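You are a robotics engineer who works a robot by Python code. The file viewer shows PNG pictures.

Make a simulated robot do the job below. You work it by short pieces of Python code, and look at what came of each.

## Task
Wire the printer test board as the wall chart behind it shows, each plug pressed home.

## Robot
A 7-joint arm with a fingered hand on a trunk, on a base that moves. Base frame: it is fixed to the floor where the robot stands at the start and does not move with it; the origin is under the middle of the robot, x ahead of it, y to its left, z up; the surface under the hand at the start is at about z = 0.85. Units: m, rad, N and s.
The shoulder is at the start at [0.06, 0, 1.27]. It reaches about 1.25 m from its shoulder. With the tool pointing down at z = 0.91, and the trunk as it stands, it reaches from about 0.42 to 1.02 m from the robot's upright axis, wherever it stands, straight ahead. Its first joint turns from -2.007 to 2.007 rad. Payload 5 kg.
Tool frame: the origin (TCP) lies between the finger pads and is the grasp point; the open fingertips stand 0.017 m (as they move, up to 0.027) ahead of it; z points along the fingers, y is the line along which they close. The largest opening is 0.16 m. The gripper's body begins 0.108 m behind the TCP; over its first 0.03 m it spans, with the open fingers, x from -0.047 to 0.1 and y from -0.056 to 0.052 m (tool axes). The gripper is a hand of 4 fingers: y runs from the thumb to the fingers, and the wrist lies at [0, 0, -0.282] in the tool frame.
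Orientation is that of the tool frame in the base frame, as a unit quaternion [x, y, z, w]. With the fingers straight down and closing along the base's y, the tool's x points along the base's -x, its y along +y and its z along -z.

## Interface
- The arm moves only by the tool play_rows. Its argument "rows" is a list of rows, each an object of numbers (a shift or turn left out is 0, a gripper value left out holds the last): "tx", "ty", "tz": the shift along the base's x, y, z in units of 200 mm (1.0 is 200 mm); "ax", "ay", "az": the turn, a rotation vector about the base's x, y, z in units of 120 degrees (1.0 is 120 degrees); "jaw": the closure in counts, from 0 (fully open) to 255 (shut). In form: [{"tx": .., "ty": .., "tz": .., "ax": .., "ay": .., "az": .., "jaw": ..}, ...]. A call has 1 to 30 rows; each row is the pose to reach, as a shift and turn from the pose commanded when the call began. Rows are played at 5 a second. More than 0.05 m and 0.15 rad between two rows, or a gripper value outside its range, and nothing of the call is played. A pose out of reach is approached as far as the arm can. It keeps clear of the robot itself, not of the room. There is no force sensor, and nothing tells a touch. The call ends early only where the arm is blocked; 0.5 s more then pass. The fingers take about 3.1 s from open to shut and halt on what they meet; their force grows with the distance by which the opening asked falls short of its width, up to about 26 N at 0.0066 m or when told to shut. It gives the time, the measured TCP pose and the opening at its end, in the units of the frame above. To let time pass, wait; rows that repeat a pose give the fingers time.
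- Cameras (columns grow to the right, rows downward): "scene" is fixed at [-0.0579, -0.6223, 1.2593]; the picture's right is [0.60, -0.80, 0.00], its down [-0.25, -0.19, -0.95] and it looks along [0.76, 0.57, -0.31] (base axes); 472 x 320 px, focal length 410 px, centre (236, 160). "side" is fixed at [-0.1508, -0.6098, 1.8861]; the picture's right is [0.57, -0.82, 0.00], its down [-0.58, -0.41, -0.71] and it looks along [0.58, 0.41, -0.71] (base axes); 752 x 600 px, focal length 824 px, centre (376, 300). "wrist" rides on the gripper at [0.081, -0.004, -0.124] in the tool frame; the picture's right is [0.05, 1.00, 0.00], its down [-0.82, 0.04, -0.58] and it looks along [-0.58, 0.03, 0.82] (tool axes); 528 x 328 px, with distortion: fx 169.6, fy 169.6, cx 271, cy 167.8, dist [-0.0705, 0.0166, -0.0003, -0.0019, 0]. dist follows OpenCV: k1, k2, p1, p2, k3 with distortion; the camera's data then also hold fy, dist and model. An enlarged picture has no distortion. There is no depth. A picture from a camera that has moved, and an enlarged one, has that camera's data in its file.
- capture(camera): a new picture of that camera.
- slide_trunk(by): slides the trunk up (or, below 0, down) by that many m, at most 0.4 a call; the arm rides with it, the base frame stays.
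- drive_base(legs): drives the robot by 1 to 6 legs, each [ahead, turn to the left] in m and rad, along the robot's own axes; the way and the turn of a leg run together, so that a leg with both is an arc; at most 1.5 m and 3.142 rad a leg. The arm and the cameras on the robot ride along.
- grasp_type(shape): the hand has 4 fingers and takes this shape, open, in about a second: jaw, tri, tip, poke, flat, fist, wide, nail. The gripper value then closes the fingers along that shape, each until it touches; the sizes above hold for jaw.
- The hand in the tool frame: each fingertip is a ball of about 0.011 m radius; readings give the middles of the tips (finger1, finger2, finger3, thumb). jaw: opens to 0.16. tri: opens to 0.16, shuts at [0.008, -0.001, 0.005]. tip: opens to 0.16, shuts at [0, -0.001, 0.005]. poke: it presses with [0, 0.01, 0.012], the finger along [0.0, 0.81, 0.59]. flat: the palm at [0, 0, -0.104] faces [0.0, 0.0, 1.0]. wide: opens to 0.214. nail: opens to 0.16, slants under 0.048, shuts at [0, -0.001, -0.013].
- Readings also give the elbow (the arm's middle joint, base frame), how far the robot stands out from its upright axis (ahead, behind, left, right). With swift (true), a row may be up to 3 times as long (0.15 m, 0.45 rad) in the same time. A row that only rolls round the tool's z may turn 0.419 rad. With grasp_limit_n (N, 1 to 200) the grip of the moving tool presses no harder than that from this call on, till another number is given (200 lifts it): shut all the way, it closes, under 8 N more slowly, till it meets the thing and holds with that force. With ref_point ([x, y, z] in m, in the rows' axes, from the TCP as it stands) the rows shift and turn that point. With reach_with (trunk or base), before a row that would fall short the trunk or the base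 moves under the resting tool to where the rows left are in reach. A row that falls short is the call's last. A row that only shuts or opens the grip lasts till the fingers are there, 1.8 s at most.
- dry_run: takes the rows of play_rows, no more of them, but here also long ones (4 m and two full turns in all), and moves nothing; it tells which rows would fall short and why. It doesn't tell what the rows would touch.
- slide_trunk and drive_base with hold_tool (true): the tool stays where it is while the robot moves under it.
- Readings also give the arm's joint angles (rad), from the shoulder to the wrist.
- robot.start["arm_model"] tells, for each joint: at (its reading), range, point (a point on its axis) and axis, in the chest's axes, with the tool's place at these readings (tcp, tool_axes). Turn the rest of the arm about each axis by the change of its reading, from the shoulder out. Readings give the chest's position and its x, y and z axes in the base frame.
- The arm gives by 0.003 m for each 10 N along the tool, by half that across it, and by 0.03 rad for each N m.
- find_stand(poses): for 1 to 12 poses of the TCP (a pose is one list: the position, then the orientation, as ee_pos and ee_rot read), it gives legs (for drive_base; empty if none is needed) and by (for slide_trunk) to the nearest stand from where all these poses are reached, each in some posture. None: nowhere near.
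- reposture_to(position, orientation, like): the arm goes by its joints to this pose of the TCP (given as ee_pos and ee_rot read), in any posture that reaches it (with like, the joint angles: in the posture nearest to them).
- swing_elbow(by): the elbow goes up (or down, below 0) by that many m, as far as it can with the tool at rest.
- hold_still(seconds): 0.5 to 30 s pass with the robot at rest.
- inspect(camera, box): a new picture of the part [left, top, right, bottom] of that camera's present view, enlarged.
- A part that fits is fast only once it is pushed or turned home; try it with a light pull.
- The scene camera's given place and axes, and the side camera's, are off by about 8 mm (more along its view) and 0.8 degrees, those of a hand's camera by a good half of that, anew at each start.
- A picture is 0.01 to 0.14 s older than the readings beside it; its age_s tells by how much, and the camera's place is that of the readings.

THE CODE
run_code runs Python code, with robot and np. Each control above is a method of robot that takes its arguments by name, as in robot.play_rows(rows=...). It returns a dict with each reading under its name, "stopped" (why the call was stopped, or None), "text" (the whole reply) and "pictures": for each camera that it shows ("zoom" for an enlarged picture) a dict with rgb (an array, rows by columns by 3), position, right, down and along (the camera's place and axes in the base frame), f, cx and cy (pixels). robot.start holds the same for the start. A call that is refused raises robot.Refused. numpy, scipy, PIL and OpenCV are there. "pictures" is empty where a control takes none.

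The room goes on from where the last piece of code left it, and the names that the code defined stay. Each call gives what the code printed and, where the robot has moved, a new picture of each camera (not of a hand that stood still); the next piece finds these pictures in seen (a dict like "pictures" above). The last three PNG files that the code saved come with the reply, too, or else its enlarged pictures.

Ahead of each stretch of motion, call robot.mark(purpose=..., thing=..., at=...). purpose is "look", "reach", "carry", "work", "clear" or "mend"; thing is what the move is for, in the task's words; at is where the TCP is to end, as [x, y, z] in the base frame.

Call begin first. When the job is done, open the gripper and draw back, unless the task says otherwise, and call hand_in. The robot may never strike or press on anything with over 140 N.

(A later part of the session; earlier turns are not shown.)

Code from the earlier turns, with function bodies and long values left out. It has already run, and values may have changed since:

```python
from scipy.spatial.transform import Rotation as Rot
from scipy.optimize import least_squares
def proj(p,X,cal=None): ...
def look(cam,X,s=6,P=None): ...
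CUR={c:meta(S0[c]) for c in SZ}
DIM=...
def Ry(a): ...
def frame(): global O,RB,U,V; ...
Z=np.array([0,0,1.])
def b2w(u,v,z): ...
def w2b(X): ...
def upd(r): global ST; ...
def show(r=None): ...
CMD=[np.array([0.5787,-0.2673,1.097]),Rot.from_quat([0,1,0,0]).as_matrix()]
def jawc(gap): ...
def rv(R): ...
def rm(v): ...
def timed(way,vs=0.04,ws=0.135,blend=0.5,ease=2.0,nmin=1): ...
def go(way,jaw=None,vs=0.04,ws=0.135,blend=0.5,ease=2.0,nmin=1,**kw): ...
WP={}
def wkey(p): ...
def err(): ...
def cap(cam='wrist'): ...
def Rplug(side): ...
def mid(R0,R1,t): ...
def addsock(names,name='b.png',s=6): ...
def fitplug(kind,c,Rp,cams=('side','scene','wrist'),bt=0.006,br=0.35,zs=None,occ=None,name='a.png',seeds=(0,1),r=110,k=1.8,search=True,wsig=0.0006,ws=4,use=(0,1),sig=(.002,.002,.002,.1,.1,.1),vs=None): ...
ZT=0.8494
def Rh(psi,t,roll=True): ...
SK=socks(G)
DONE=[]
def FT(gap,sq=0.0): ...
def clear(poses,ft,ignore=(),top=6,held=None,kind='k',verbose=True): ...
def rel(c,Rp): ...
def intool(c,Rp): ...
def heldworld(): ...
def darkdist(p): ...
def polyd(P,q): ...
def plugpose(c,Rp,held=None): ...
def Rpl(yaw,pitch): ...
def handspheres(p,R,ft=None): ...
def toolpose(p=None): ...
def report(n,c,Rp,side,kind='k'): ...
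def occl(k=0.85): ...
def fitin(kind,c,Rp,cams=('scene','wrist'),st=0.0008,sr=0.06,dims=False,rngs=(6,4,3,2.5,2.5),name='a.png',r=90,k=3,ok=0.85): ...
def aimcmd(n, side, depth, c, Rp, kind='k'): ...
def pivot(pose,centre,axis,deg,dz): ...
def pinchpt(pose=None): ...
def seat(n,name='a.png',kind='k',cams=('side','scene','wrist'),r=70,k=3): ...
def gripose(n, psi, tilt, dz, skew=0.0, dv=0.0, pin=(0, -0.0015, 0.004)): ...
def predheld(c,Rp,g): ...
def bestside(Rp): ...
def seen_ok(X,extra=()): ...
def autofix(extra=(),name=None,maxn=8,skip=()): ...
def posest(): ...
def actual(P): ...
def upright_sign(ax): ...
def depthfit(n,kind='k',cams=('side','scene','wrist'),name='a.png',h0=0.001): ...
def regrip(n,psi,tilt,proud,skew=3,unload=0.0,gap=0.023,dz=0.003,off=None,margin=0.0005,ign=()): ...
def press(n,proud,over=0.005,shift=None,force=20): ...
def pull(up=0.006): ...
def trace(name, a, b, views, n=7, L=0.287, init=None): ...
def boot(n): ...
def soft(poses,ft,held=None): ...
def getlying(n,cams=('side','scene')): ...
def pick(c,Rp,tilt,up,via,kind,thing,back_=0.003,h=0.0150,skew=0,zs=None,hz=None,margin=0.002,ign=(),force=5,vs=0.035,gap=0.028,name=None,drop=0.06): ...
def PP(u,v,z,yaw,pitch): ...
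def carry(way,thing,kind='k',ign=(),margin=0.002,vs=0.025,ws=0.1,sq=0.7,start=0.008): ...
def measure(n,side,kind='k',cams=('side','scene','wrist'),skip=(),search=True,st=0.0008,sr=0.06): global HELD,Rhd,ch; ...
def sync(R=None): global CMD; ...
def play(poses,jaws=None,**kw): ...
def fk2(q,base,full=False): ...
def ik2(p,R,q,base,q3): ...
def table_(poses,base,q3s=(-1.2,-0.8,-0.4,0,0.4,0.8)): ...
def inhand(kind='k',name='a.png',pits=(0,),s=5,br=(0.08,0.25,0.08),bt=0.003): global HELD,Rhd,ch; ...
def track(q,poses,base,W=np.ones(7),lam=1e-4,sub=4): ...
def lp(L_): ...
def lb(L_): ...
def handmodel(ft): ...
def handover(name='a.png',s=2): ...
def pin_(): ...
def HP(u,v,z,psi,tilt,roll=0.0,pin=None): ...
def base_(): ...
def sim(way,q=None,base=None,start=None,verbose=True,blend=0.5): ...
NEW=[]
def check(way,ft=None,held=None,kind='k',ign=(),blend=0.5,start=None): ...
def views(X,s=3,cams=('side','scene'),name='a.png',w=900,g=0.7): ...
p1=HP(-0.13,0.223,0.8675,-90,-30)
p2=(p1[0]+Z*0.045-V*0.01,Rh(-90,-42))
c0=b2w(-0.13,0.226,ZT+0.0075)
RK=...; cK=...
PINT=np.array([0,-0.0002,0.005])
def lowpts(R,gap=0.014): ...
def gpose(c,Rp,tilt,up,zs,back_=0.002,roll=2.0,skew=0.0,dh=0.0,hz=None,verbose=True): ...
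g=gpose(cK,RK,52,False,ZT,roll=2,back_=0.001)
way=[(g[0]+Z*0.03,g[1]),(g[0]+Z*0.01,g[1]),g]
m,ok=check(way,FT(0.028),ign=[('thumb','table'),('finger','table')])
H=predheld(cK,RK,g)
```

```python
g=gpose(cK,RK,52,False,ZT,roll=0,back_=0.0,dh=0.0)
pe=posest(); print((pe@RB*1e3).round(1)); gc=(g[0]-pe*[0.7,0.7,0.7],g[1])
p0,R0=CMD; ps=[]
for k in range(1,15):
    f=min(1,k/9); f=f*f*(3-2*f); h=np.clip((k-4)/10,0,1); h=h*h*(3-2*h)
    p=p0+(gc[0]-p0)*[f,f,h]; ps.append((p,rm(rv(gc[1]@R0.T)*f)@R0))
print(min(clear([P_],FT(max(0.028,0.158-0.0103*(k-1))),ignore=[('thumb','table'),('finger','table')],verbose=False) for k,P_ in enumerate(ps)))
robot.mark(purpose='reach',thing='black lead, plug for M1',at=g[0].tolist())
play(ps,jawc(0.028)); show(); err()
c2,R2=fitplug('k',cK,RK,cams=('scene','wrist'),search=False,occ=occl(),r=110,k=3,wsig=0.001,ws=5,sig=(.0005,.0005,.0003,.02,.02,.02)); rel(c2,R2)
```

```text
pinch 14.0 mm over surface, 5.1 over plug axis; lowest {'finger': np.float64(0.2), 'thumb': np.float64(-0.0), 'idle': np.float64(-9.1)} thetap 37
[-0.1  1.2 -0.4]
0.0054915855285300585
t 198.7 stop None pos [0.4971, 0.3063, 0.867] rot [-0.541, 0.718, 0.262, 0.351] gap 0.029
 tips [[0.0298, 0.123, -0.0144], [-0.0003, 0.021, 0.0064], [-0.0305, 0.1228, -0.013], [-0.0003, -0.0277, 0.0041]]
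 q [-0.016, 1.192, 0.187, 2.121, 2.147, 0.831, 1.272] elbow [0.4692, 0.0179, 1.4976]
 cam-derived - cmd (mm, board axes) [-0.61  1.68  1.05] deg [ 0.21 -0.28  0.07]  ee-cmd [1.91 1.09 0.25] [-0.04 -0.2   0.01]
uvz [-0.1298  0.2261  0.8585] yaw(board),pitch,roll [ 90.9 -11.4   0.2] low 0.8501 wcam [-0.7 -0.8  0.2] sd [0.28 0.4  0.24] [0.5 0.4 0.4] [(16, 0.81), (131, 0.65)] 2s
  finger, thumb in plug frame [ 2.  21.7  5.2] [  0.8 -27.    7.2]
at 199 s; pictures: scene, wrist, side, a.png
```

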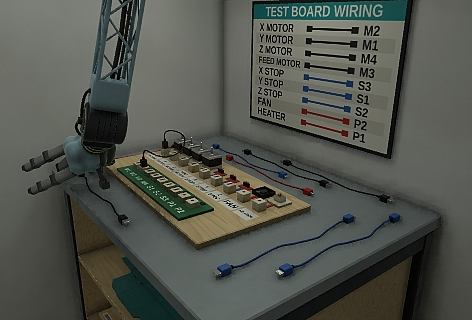

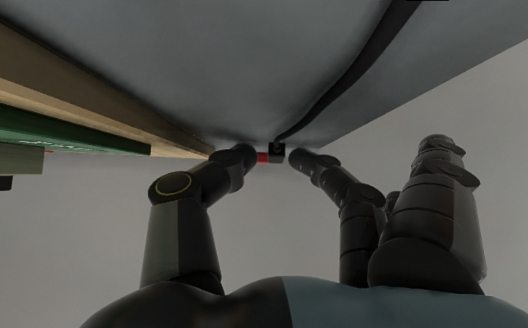

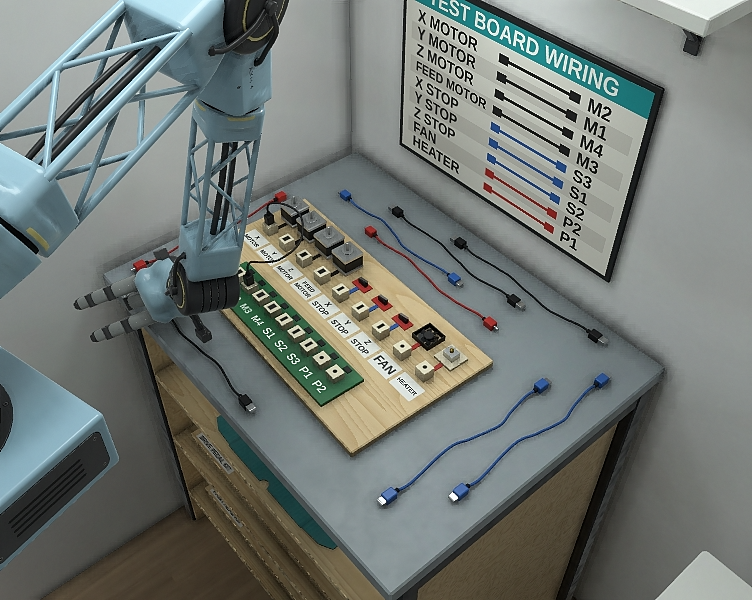

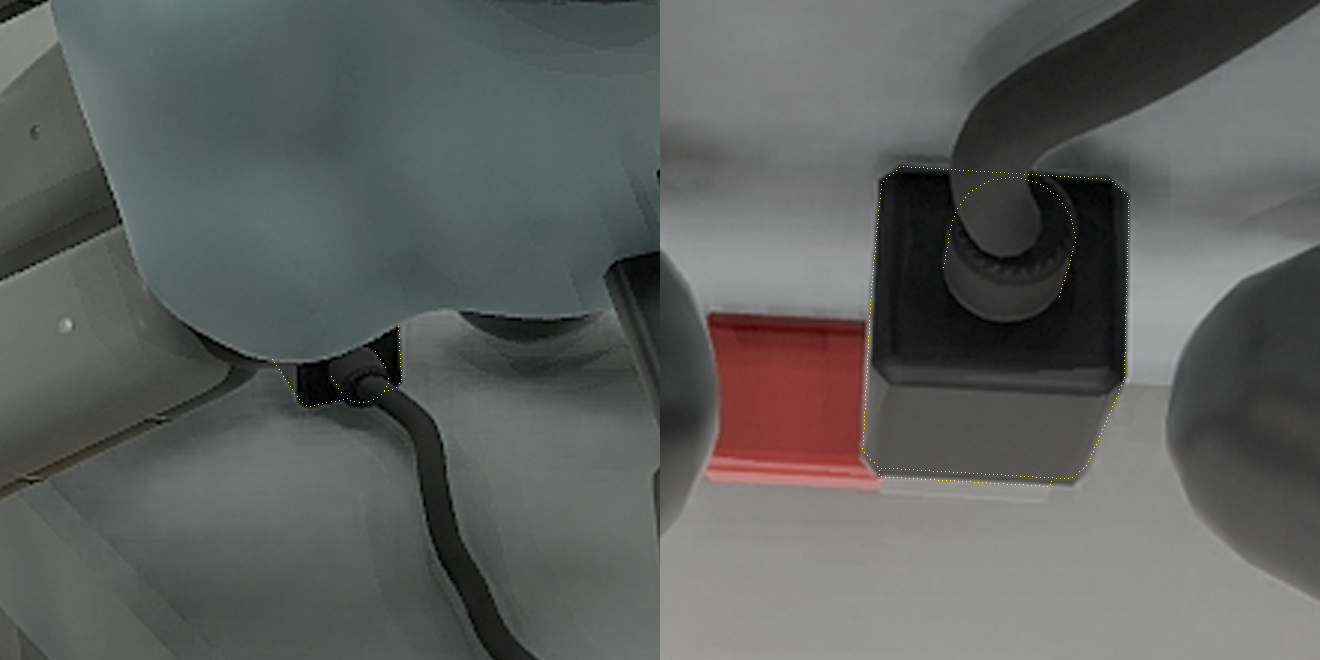

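```python
p0=CMD[0]-Z*0.0007
play([(p0,CMD[1])],255,grasp_limit_n=6); show()
HELD=intool(cK+V*0.0,RK); inhand(br=(0.08,0.15,0.08),name='b.png')
def leanpose(n,side,lam,depth,kind='k',held=None,du=0.0,dv=0.0):
    # plug leaning lam deg (tail away from 'side'), tip centre 'depth' below the socket top
    Rd=Rplug(side); Rd=Rd@Ry(np.radians(-lam)); L=0.010+DIM[kind][3]
    cd=SK[n]-Z*depth-Rd[:,0]*L+U*du+V*dv; return plugpose(cd,Rd,held),cd,Rd
thp=np.degrees(np.arcsin(HELD[1][2,0])); lam=90-thp-25; print('lam',lam)
hv,cd,Rd=leanpose('M1',V,lam,-0.012); print(Rd.T@RB)
way=[HP(-0.128,0.222,0.885,-90,-50),HP(-0.115,0.185,0.935,-90,-33),HP(-0.07,0.145,0.955,-90,-3),(hv[0]+Z*0.02,hv[1]),hv]
st_=(CMD[0]+Z*0.004,CMD[1]); m,ok=check(way,FT(0.010,0.8),held=HELD,start=st_)
```

```text
t 200.4 stop None pos [0.4967, 0.3049, 0.8661] rot [-0.54, 0.718, 0.26, 0.354] gap 0.0097
 tips [[0.0295, 0.1108, -0.0052], [0.0003, 0.0116, 0.0051], [-0.0297, 0.1124, -0.0051], [0.0004, -0.022, 0.005]]
 q [-0.016, 1.192, 0.185, 2.121, 2.15, 0.836, 1.267] elbow [0.4739, 0.0187, 1.4951]
uvz [-0.1258  0.224   0.8605] yaw(board),pitch,roll [ 95.3 -11.1  -0.2] low 0.8522 wcam [ 0. -0.  0.] sd [0.22 0.76 0.15] [0.7 0.4 0.7] [(125, 0.62)] 1s
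  finger, thumb in plug frame [ 3.  15.4  4.4] [  0.6 -18.1   5.1]
  score 0.57 thetap 41.1
lam 23.864611838761384
[[-0.      0.4046 -0.9145]
 [-1.     -0.      0.    ]
 [-0.      0.9145  0.4046]]
  clearance mm: thumbnail/table 9.3@0, fingernail/table 9.6@0, HELD/table 10.0@0, HELD/sockM1 10.9@49, thumb/table 11.9@0, finger/table 12.5@0 of 50
  cables: []
  sim end [-0.15  1.09  0.43  1.66  2.2  -0.99  1.5 ] err 0.0000 margin j4 0.35 maxstep 0.14 elbow Vt 0.09..0.20
  dry 11 rows: every row is in reach
at 200 s; pictures: scene, wrist, side, b.png
```

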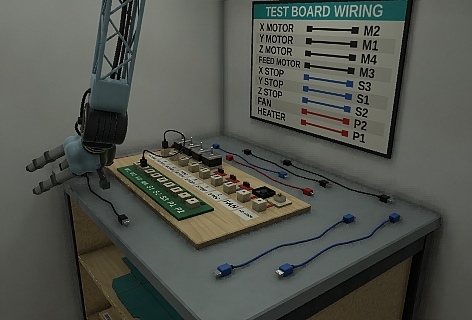

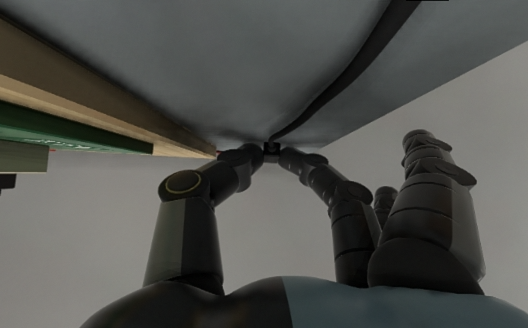

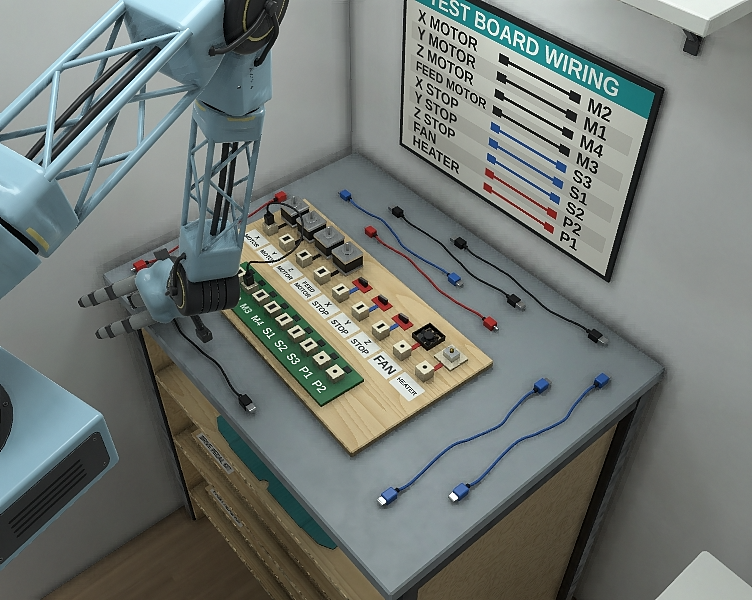

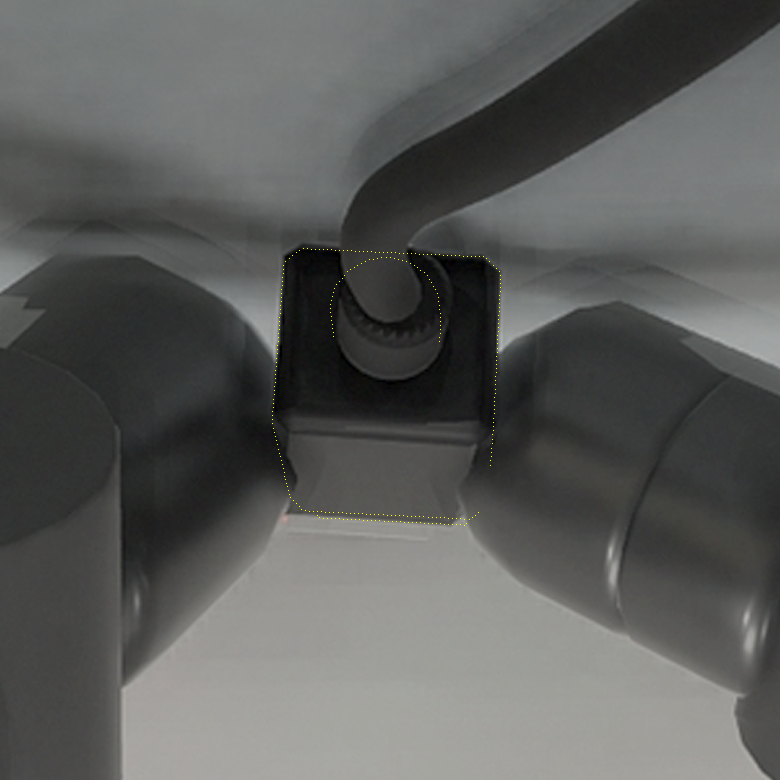

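```python
HELD=(HELD[0],intool(c2,Rpl(92.5,-13))[1]); thp=np.degrees(np.arcsin(HELD[1][2,0])); lam=90-thp-25
hv,cd,Rd=leanpose('M1',V,lam,-0.010)
way=[HP(-0.128,0.222,0.885,-90,-50),HP(-0.115,0.185,0.935,-90,-33),HP(-0.07,0.145,0.955,-90,-3),(hv[0]+Z*0.018,hv[1]),hv]
m,ok=check(way,FT(0.010,0.8),held=HELD,start=st_); assert ok and m>0.004
robot.mark(purpose='carry',thing='black lead, plug for M1',at=hv[0].tolist())
go(way,vs=0.02,ws=0.075,ease=2.5); show(); err()
views(SK['M1']+Z*0.02,6,cams=('side','scene','wrist'),w=700)
```

```text
clearance mm: HELD/sockM1 8.8@49, thumbnail/table 9.3@0, fingernail/table 9.6@0, HELD/table 9.7@0, HELD/plugM2 11.5@49, thumb/table 11.8@0 of 50
  cables: []
  sim end [-0.13  1.1   0.46  1.63  2.22 -1.02  1.44] err 0.0000 margin j4 0.35 maxstep 0.14 elbow Vt 0.09..0.19
  dry 11 rows: every row is in reach
t 205.3 stop None pos [0.5923, 0.1928, 0.9188] rot [-0.576, 0.788, -0.137, -0.166] gap 0.0102
 tips [[0.0299, 0.106, -0.0009], [0.0006, 0.0137, 0.0069], [-0.0297, 0.1067, -0.001], [0.0003, -0.0207, 0.0039]]
 q [-0.12, 1.11, 0.471, 1.632, 2.211, -1.026, 1.447] elbow [0.4496, 0.0721, 1.5365]
 cam-derived - cmd (mm, board axes) [-1.22  1.15 -1.38] deg [ 0.29  0.08 -0.16]  ee-cmd [ 0.76 -0.42 -1.3 ] [ 0.15 -0.04 -0.27]
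at 206 s; pictures: scene, wrist, side, a.png
```

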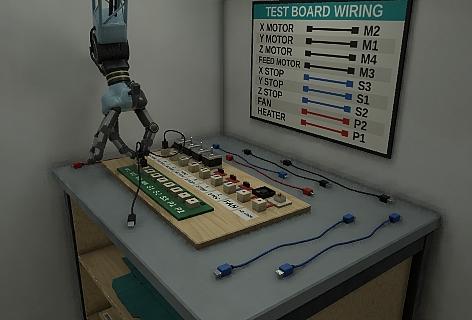

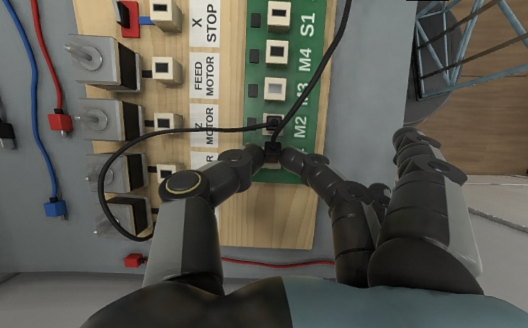

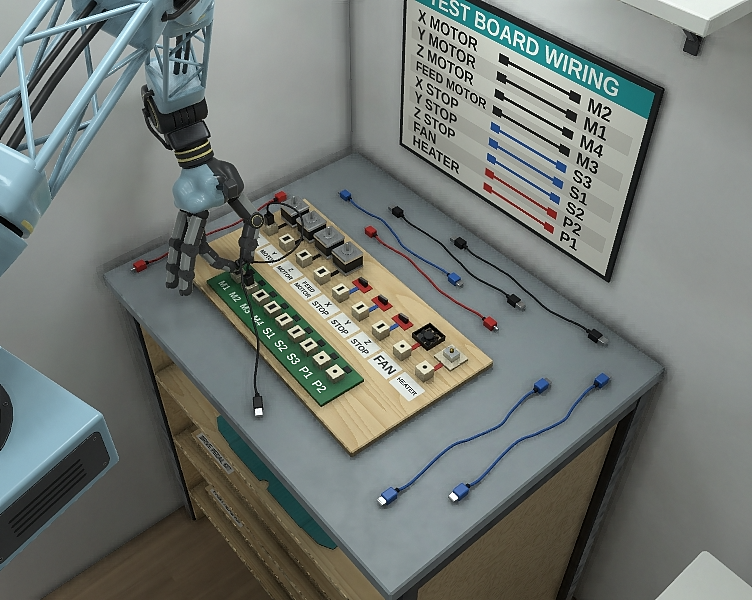

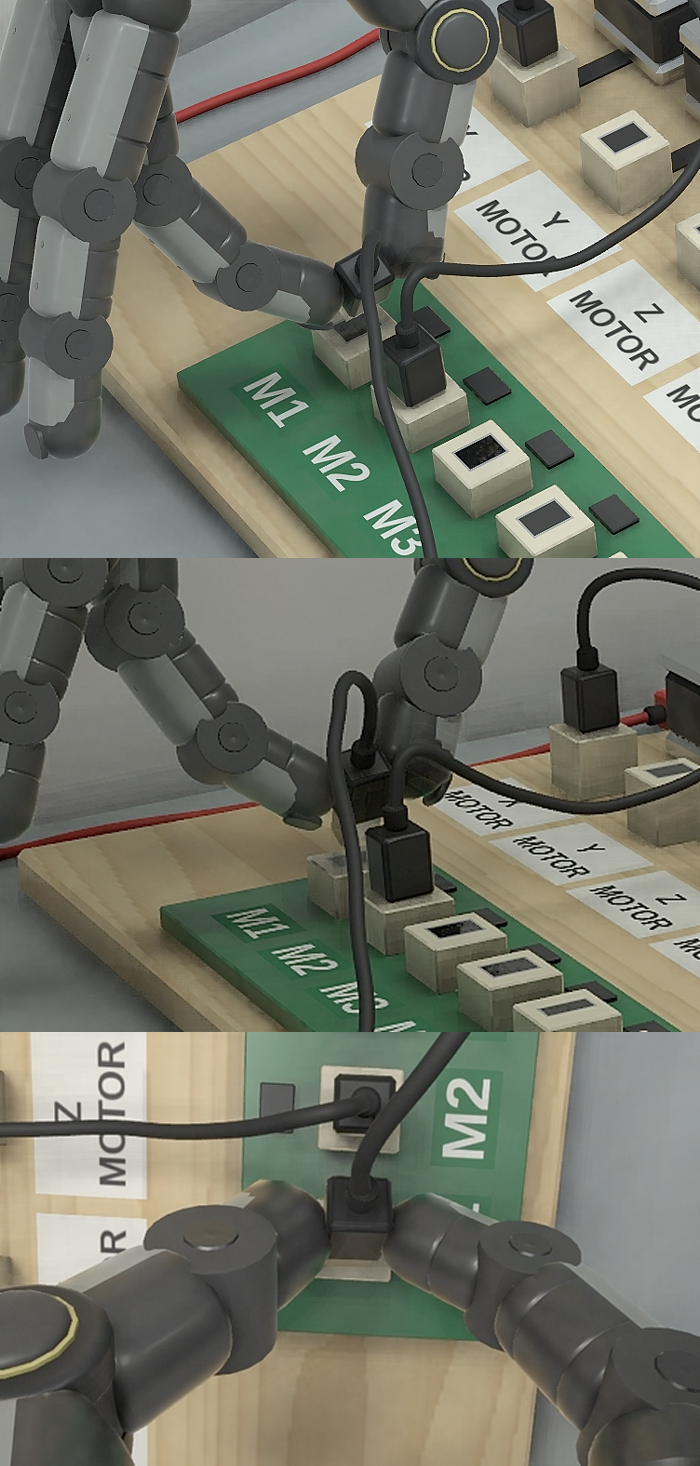

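```python
def wristfix(names,name='b.png'):
    global NEW
    key=wkey(CUR['wrist']); sg=np.array([.001]*3+[.004]*3)
    import io,contextlib
    for rep in range(2):
        NEW=[]
        with contextlib.redirect_stdout(io.StringIO()): addsock(names,name if rep else None)
        L=list(NEW); NEW=[]
        def f(u,sc):
            WP[key]=u*sg; e=np.concatenate([(proj(p,SK[n])[0]-uv)/p['f']*np.linalg.norm(SK[n]-p['position'])/0.00008 for n,p,uv in L])
            return np.r_[np.sign(e)*sc*np.sqrt(np.log1p((e/sc)**2)),u]
        x=WP.get(key,np.zeros(6))/sg
        for sc in (30,6,2): x=least_squares(f,x,args=(sc,)).x
        r=f(x,1e3)
    print('  wrist fix',(WP[key][:3]*1e3).round(2),np.degrees(WP[key][3:]).round(2),'res mm',dict(zip([l[0] for l in L],(np.hypot(*(r[:-6]*0.08).reshape(-1,2).T)).round(2).tolist()))); return L
wristfix(['M3','M4','S1','FM','XS']); err()
def report(n,c,Rp,side,kind='k'):
    tip=c+Rp[:,0]*(0.010+DIM[kind][3]); d=(tip-SK[n])@RB*1e3; Rl=Rplug(side).T@Rp; e=Rot.from_matrix(Rl).as_euler('ZXY',degrees=True)
    print('  tip - slot (u,v,z) mm',d.round(2),'sideways tilt %.1f twist %.1f lean %.1f'%(e[0],e[1],-e[2]),'thetap %.1f'%np.degrees(np.arcsin(intool(c,Rp)[1][2,0])))
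ch,Rhd=heldworld(); report('M1',ch,Rhd,V)
occ=occl()+[(SK['M2']+Z*h,0.009) for h in (0.006,0.014)]
ch,Rhd=fitplug('k',ch,Rhd,cams=('side','scene','wrist'),bt=0.003,br=0.15,seeds=(0,1),occ=occ,wsig=1e-4,r=75,k=3.2,sig=(.001,.001,.001,.05,.05,.05),ws=6,use=(0,1,2))
report('M1',ch,Rhd,V); rel(ch,Rhd)
```

```text
wrist fix [-1.16 -0.47  0.18] [0.01 0.   0.  ] res mm {'M3': 0.01, 'M4': 0.01, 'S1': 0.02, 'FM': 0.03, 'XS': 0.04}
 cam-derived - cmd (mm, board axes) [-0.05  0.75 -1.64] deg [ 0.28  0.09 -0.16]  ee-cmd [ 0.76 -0.42 -1.3 ] [ 0.15 -0.04 -0.27]
  tip - slot (u,v,z) mm [-0.08  0.86  8.37] sideways tilt 0.1 twist 0.2 lean 25.9 thetap 39.4
scores [np.float64(0.45), np.float64(0.448)]
uvz [-0.0001  0.1352  0.911 ] yaw(board),pitch,roll [ 80.8  58.5 -11.9] low 0.8900 wcam [ 0.  0. -0.] sd [0.09 0.09 0.16] [0.4 0.2 0.2] [(70, 0.54), (62, 0.5), (172, 0.7)] 21s
  tip - slot (u,v,z) mm [1.77 2.94 6.48] sideways tilt -6.2 twist -1.0 lean 31.1 thetap 34.1
  finger, thumb in plug frame [-0.5 17.2  5. ] [  0.3 -17.3   5.6]
at 206 s; pictures: b.png, a.png
```

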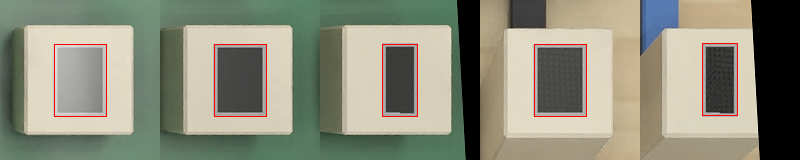

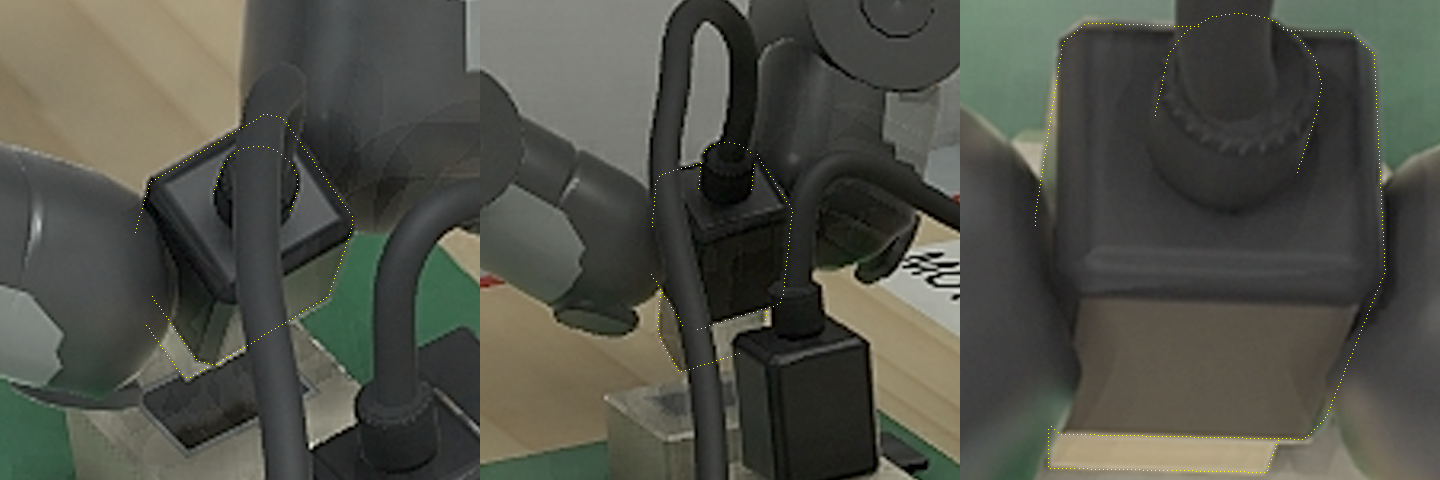

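```python
SLOT={'k':(0.009,0.0082),'b':(0.0055,0.0047),'r':(0.0065,0.0055)}
def leancmd(n,side,lam,depth,c,Rp,kind='k',dv=None,dtilt=None,du=0.0,cmd=None):
    # command that puts the measured plug at lean lam with its tip centre 'depth' in; with dtilt the hand turns by dtilt about the pinch axis instead of with the plug
    cmd=cmd or CMD; w,t=SLOT[kind]; side=np.array(side,float)
    if dv is None: dv=(w/2-t/2*np.cos(np.radians(lam)))*min(1,lam/6)
    Rd=Rplug(side)@Ry(np.radians(-lam)); cd=SK[n]-Z*depth+side*dv+Rd[:,1]*du-Rd[:,0]*(0.010+DIM[kind][3])
    pp=pinchpt(cmd); off=pp-pinchpt(toolpose()); pn=cd+Rd@Rp.T@(pp-off-c)+off; R=Rd@Rp.T@cmd[1]
    if dtilt is not None:
        lam0=-Rot.from_matrix(Rplug(side).T@Rp).as_euler('ZXY',degrees=True)[2]
        R=rm(Rd[:,1]*np.radians(dtilt-(lam0-lam)))@R
    return pn-R@cmd[1].T@(pp-cmd[0]),R
def tiltof(R): return np.degrees(np.arcsin(R[2,0]))
A=[leancmd('M1',V,29,d,ch,Rhd) for d in (-0.004,-0.0015,0.001,0.0023)]
print(tiltof(A[-1][1]),tiltof(CMD[1])); HELD=intool(ch,Rhd)
ps=timed([tuple(CMD),A[0]],0.003,0.045,ease=1)+A[1:]
m=clear([actual(P_) for P_ in ps],np.array(ST['fingertips']),ignore=[('HELD','sockM1')],held=HELD); assert m>0.002
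robot.mark(purpose='work',thing='black plug into M1',at=A[-1][0].tolist())
play(ps); show()
def meas(n,side,kind='k',cams=('side','scene','wrist'),socks=None,search=True,bt=0.002,br=0.12,name='a.png',extra=(),r=75,k=3.2,use=(0,1,2),c0=None):
    global HELD,ch,Rhd
    if socks: wristfix(socks,None)
    else: autofix(skip=(n,))
    ch,Rhd=heldworld() if c0 is None else c0; occ=occl()+[(SK[m]+Z*h,0.009) for m in DONE for h in (0.006,0.014)]+list(extra)
    ch,Rhd=fitplug(kind,ch,Rhd,cams=cams,bt=bt,br=br,seeds=(0,),occ=occ,wsig=1e-4,r=r,k=k,sig=(.001,.001,.001,.05,.05,.05),ws=6,use=use,search=search,name=name)
    report(n,ch,Rhd,side,kind); rel(ch,Rhd); HELD=intool(ch,Rhd)
meas('M1',V,socks=['M3','M4','FM'])
```

```text
26.94228957732508 24.97763068111205
  clearance mm: fingernail/sockM1 8.1@6, thumb/sockM1 8.4@6, HELD/plugM2 8.4@3, thumbnail/sockM1 10.5@6, finger/sockM1 10.6@6, HELD/pcb 11.1@6 of 7
t 207.1 stop None pos [0.5929, 0.1925, 0.9123] rot [-0.578, 0.78, -0.106, -0.214] gap 0.0101
 tips [[0.0304, 0.1093, -0.0027], [-0.0007, 0.0125, 0.0077], [-0.0297, 0.1084, -0.0025], [0.0003, -0.0207, 0.0039]]
 q [-0.098, 1.171, 0.501, 1.532, 2.285, -1.136, 1.332] elbow [0.4651, 0.0671, 1.5066]
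  wrist fix [-0.21 -0.28  0.62] [-0.02  0.02  0.01] res mm {'M3': 0.02, 'M4': 0.01, 'FM': 0.0}
scores [np.float64(0.476)]
uvz [0.0002 0.1341 0.9042] yaw(board),pitch,roll [89.4 63.9 -0.8] low 0.8830 wcam [-0.  0. -0.] sd [0.09 0.09 0.14] [0.4 0.2 0.3] [(87, 0.66), (48, 0.46), (172, 0.63)] 8s
  tip - slot (u,v,z) mm [ 0.36  0.11 -1.27] sideways tilt -0.3 twist -0.0 lean 26.1 thetap 36.6
  finger, thumb in plug frame [ 1.3 16.2  4.9] [  0.7 -17.2   5.6]
at 207 s; pictures: scene, wrist, side, a.png
```

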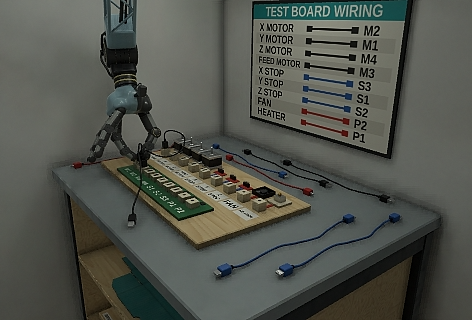

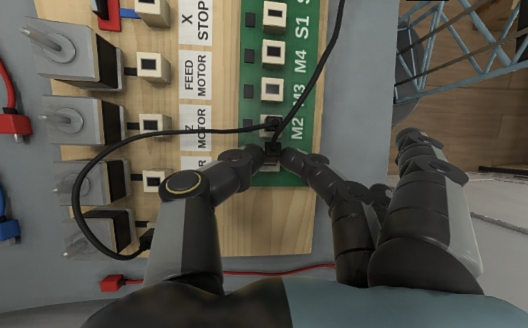

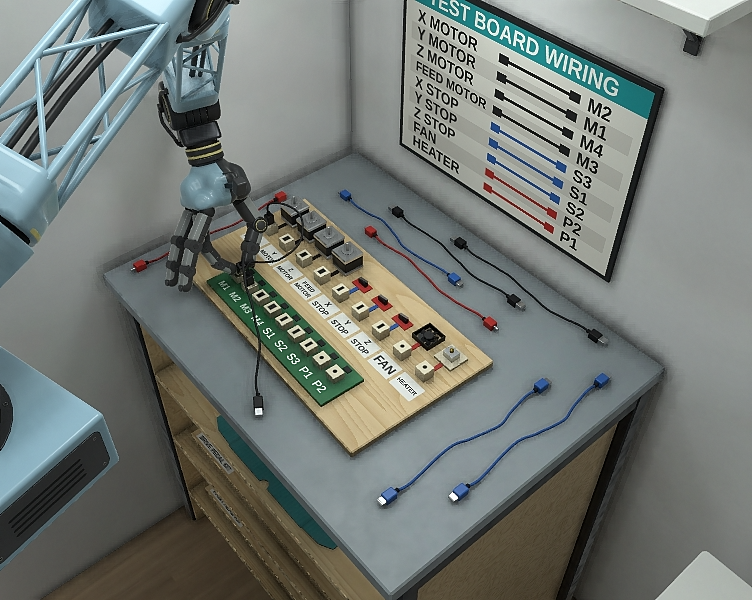

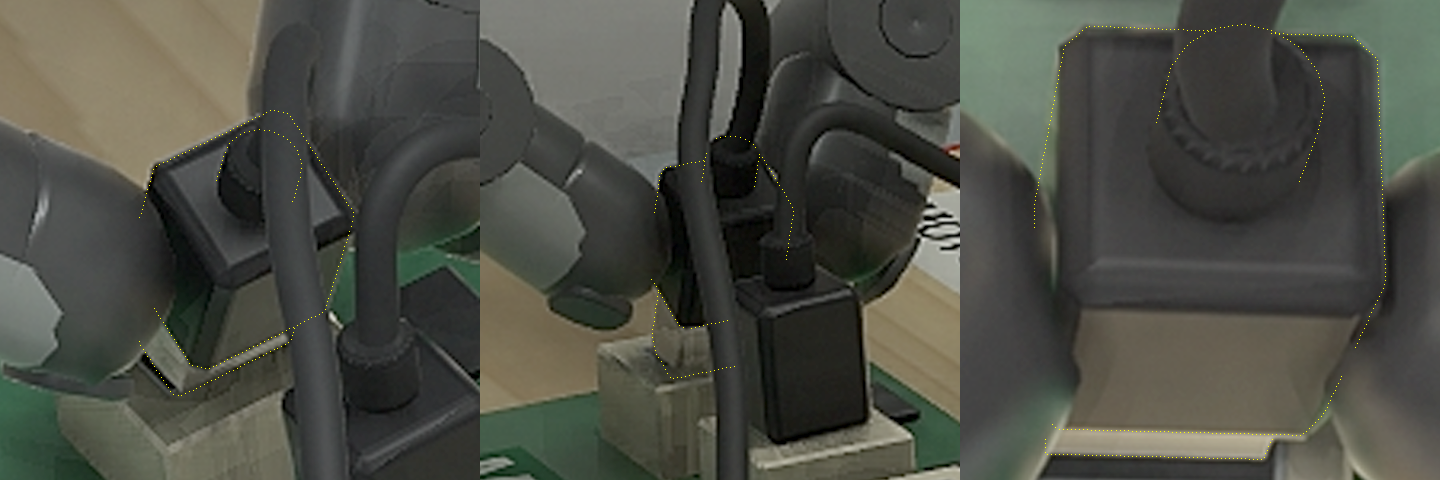

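```python
A=[leancmd('M1',V,l,d,ch,Rhd,dtilt=dt) for l,d,dt in [(23,0.0024,-1),(18,0.0030,-3),(12,0.0040,-5.5),(6,0.0055,-8),(2,0.0070,-10),(0,0.0082,-11)]]
print([round(tiltof(a_[1]),1) for a_ in A],[(w2b(pinchpt(a_))*1e3).round(1).tolist() for a_ in A])
m=clear([actual(P_) for P_ in A],np.array(ST['fingertips'])); assert m>0.001
play(A); show()
meas('M1',V,socks=['M3','M4','FM'],c0=(SK['M1']+Z*0.014,Rplug(V)))
```

```text
[np.float64(25.9), np.float64(23.9), np.float64(21.4), np.float64(18.9), np.float64(16.9), np.float64(15.9)] [[-1.0, 139.8, 905.4], [-1.0, 141.6, 905.0], [-1.0, 143.8, 904.1], [-1.0, 146.0, 902.4], [-1.0, 147.2, 900.6], [-1.0, 147.8, 899.2]]
  clearance mm: thumb/sockM1 2.6@5, finger/sockM1 3.3@5, fingernail/sockM1 4.5@5, thumbnail/sockM1 9.5@4, thumbnail/icM1 9.9@5, thumbnail/pcb 12.3@5 of 6
t 208.9 stop None pos [0.5943, 0.202, 0.9041] rot [-0.592, 0.792, -0.046, -0.141] gap 0.011
 tips [[0.0298, 0.1098, -0.0033], [-0.0001, 0.0117, 0.0067], [-0.0295, 0.1102, -0.0044], [0.0003, -0.0207, 0.0039]]
 q [-0.003, 1.141, 0.553, 1.623, 2.267, -0.951, 1.311] elbow [0.4637, 0.0253, 1.5254]
  wrist fix [-0.74 -0.48  0.08] [ 0.08 -0.02 -0.04] res mm {'M3': 0.01, 'M4': 0.01, 'FM': 0.0}
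scores [np.float64(0.379)]
uvz [0.0011 0.1464 0.9012] yaw(board),pitch,roll [ 65.   84.5 -23.8] low 0.8787 wcam [ 0. -0. -0.] sd [0.12 0.13 0.21] [1.  0.4 0.4] [(94, 0.65), (53, 0.49), (136, 0.18)] 11s
  tip - slot (u,v,z) mm [ 2.    4.6  -6.43] sideways tilt -2.2 twist 1.3 lean 5.0 thetap 67.5
  finger, thumb in plug frame [ 1.8 17.1  1.6] [  3.4 -15.4   2.8]
at 210 s; pictures: scene, wrist, side, a.png
```

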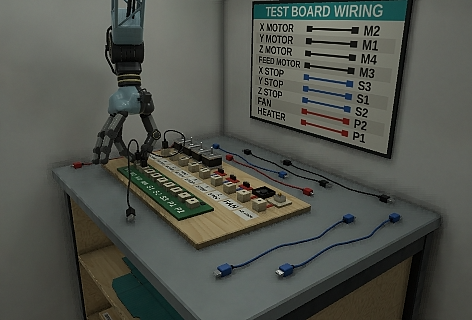

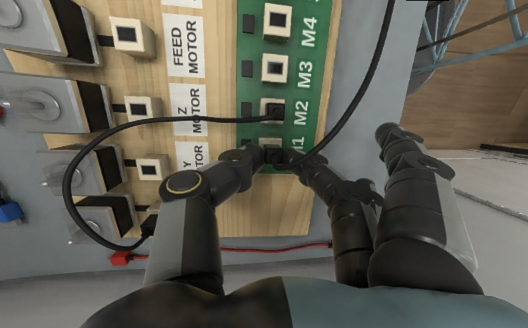

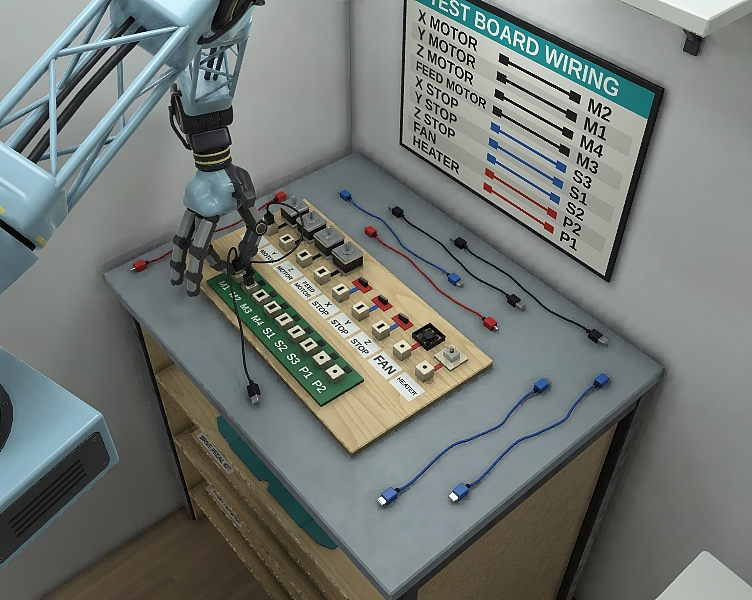

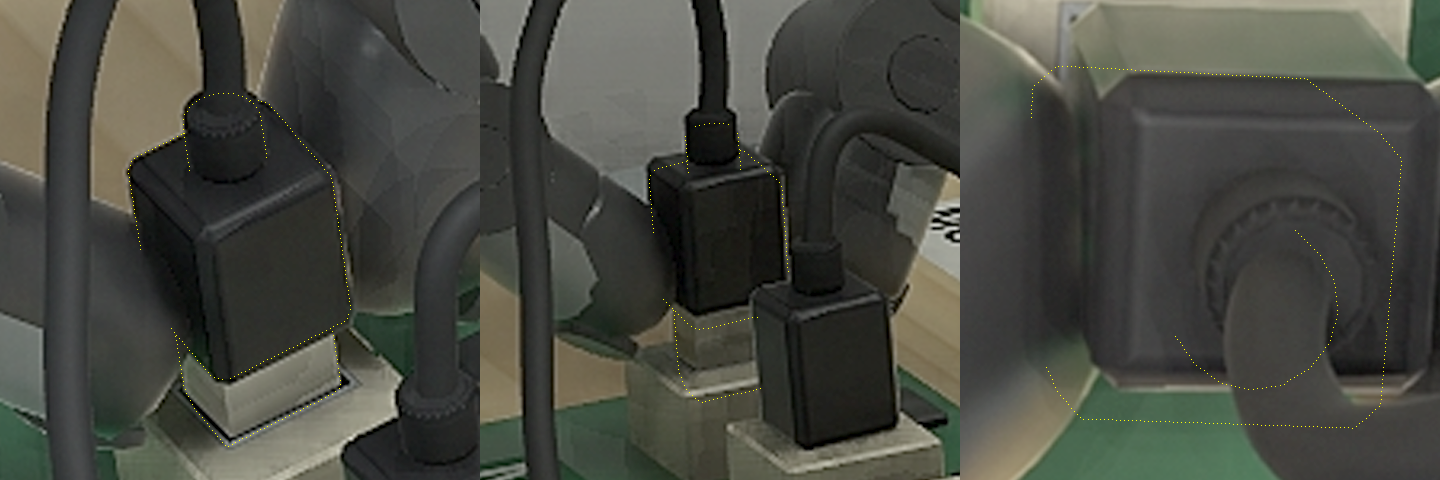

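```python
meas('M1',V,socks=['M3','M4','FM'],c0=(SK['M1']+Z*0.019,Rplug(V)),bt=(0.002,0.002,0.003),br=0.12,r=90,k=2.7); err()
```

```text
wrist fix [-0.75 -0.48  0.08] [ 0.08 -0.02 -0.04] res mm {'M3': 0.02, 'M4': 0.01, 'FM': 0.0}
scores [np.float64(0.461)]
uvz [-0.0005  0.1431  0.9042] yaw(board),pitch,roll [ 70.5  89.  -20.2] low 0.8819 wcam [-0. -0.  0.] sd [0.08 0.1  0.14] [0.4 0.3 0.3] [(97, 0.66), (59, 0.9), (159, 0.62)] 11s
  tip - slot (u,v,z) mm [-0.36 -0.28 -3.61] sideways tilt -0.3 twist -0.7 lean 0.9 thetap 72.0
  finger, thumb in plug frame [ 5.2 15.4  5.6] [  5.6 -17.2   5.8]
 cam-derived - cmd (mm, board axes) [-0.49  1.21 -0.93] deg [-0.17  0.11  0.28]  ee-cmd [-0.92  1.37 -1.16] [-0.2   0.18  0.07]
at 210 s; pictures: a.png
```

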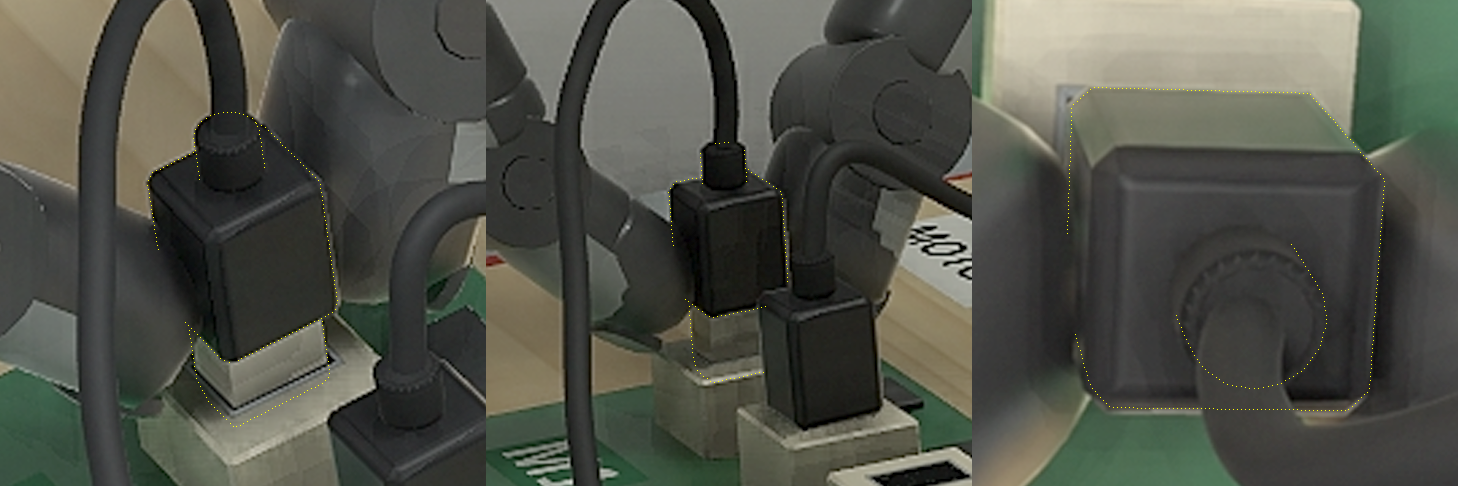

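```python
p0,R0=CMD
play([(p0,R0),(p0-Z*0.0015,R0),(p0-Z*0.003,R0),(p0-Z*0.0036,R0)],255,grasp_limit_n=12); show()
meas('M1',V,socks=['M3','M4','FM'],c0=(SK['M1']+Z*0.016,Rplug(V)),bt=(0.0015,0.0015,0.003),br=0.1,r=90,k=2.7); err()
```

```text
t 211.1 stop None pos [0.596, 0.2004, 0.9024] rot [-0.592, 0.792, -0.046, -0.139] gap 0.0096
 tips [[0.0296, 0.0936, 0.0043], [0.0003, 0.011, 0.006], [-0.0301, 0.0958, 0.0051], [0.0003, -0.0205, 0.0044]]
 q [-0.003, 1.145, 0.552, 1.621, 2.265, -0.948, 1.312] elbow [0.4632, 0.0255, 1.522]
  wrist fix [ 1.64  0.24 -1.65] [ 0.08  0.04 -0.05] res mm {'M3': 0.04, 'M4': 0.02, 'FM': 0.02}
scores [np.float64(0.426)]
uvz [-0.0003  0.1432  0.9019] yaw(board),pitch,roll [118.2  88.9  27.4] low 0.8796 wcam [0. 0. 0.] sd [0.09 0.1  0.15] [0.5 0.3 0.3] [(96, 0.61), (56, 0.73), (154, 0.59)] 7s
  tip - slot (u,v,z) mm [-0.45 -0.15 -5.85] sideways tilt 0.5 twist -0.8 lean 1.0 thetap 72.1
  finger, thumb in plug frame [ 5.1 14.7  5.3] [  6.2 -16.9   5.5]
 cam-derived - cmd (mm, board axes) [-0.41  1.24  0.04] deg [-0.25  0.16  0.24]  ee-cmd [1.18 0.35 0.74] [-0.02  0.04  0.08]
at 211 s; pictures: scene, wrist, side, a.png
```

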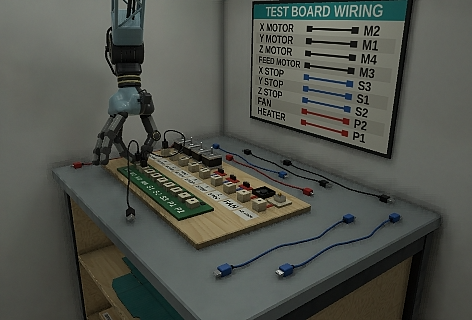

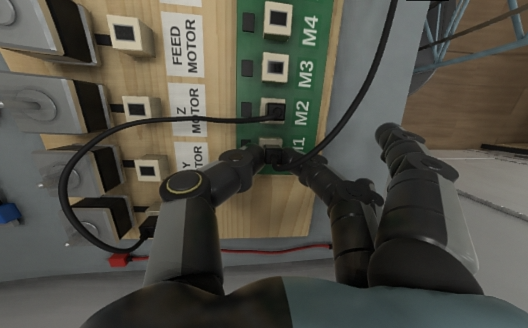

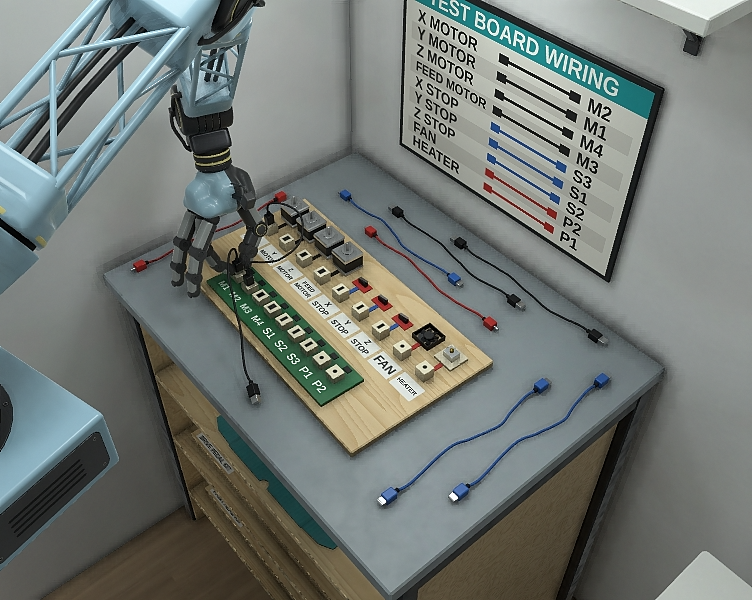

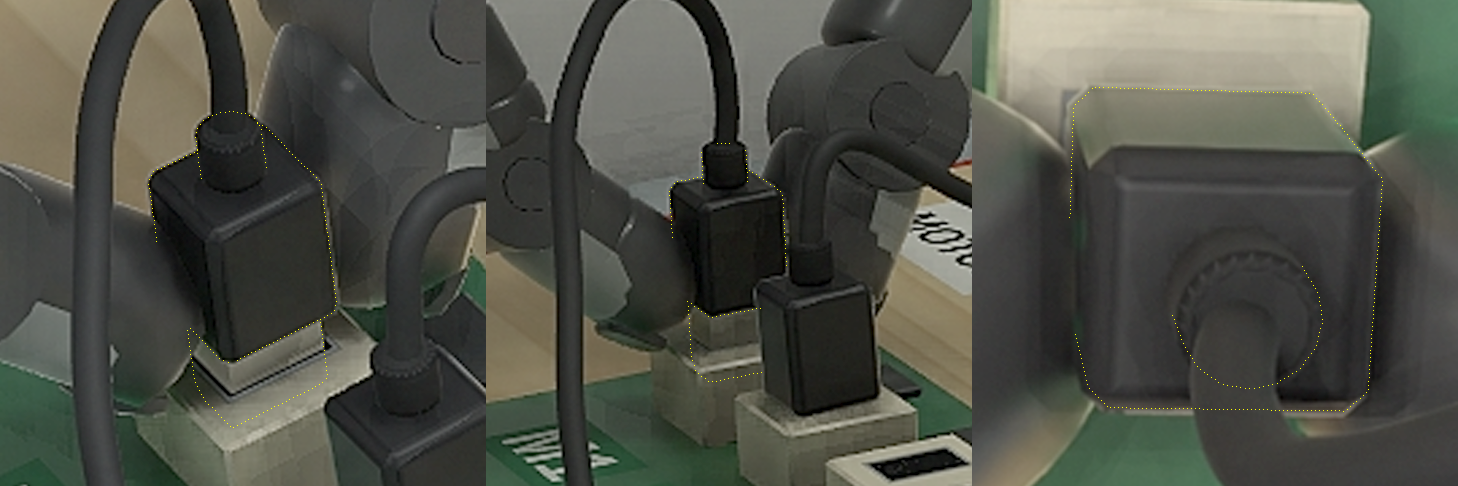

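```python
def regrip2(n,proud,R=None,gap=0.023,dz=0.003,pin=(0,-0.0015,0.004),ign=(),margin=0.0003,off=None,duv=(0,0)):
    R=CMD[1] if R is None else R; off=(toolpose()[0]-CMD[0]) if off is None else off
    g=(SK[n]+Z*(0.010+proud+dz)+U*duv[0]+V*duv[1]-R@np.array(pin),R); gp=(g[0]-Z*proud,R); gc=(g[0]-off,R)
    u1=(CMD[0].copy(),CMD[1]); ps=[u1,(u1[0]+Z*0.0007,u1[1])]+timed([(u1[0]+Z*0.0007,u1[1]),gc],0.006,0.1,ease=1)
    m1=clear([(p+off,R_) for p,R_ in ps[2:]],FT(gap),top=4,ignore=[('thumb','sock'+n),('finger','sock'+n)]+list(ign)); m2=clear([g,gp],FT(0.009,1.0),top=4,ignore=[('thumb','sock'+n),('finger','sock'+n)]+list(ign)); soft([g,gp],FT(0.009,1.0)); assert min(m1,m2)>margin,'too close'
    play(ps,jawc(gap),grasp_limit_n=20); return gc
regrip2('M1',0.00635,off=(toolpose()[0]-CMD[0])-Z*0.0008); show()
meas('M1',V,socks=['M3','M4','FM'],c0=(SK['M1']+Z*0.016,Rplug(V)),bt=(0.0015,0.0015,0.003),br=0.15,r=90,k=2.7); err()
```

```text
clearance mm: thumbnail/icM1 8.3@0, thumbnail/pcb 10.9@0, thumb/icM1 11.7@0, fingernail/pcb 14.3@0 of 3
  clearance mm: thumbnail/icM1 7.6@1, thumbnail/pcb 10.3@1, thumb/icM1 11.6@1, fingernail/pcb 12.7@1 of 2
  cables: []
t 213.3 stop None pos [0.5939, 0.1951, 0.9088] rot [-0.592, 0.792, -0.046, -0.141] gap 0.0231
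 tips [[0.0295, 0.1252, -0.015], [-0.0001, 0.0221, 0.0059], [-0.0294, 0.125, -0.0148], [0.0, -0.0237, 0.0036]]
 q [0.009, 1.133, 0.553, 1.634, 2.267, -0.948, 1.306] elbow [0.461, 0.0222, 1.531]
  wrist fix [-0.13 -2.69  0.45] [0.25 0.01 0.03] res mm {'M3': 0.04, 'M4': 0.02, 'FM': 0.0}
scores [np.float64(0.554)]
uvz [-0.0003  0.1434  0.9015] yaw(board),pitch,roll [ 35.   88.8 -55.7] low 0.8792 wcam [0.1 0.1 0. ] sd [0.08 0.1  0.14] [0.5 0.3 0.3] [(106, 0.7), (61, 0.8), (166, 0.65)] 6s
  tip - slot (u,v,z) mm [ 0.12 -0.03 -6.27] sideways tilt -1.0 twist -0.7 lean 0.7 thetap 72.0
  finger, thumb in plug frame [-2.4 24.2 -0.8] [  0.4 -21.6  -0.7]
 cam-derived - cmd (mm, board axes) [-1.17  0.39 -2.56] deg [-0.21  0.16  0.2 ]  ee-cmd [-1.66  0.28 -0.86] [-0.2   0.18  0.07]
at 213 s; pictures: scene, wrist, side, a.png
```

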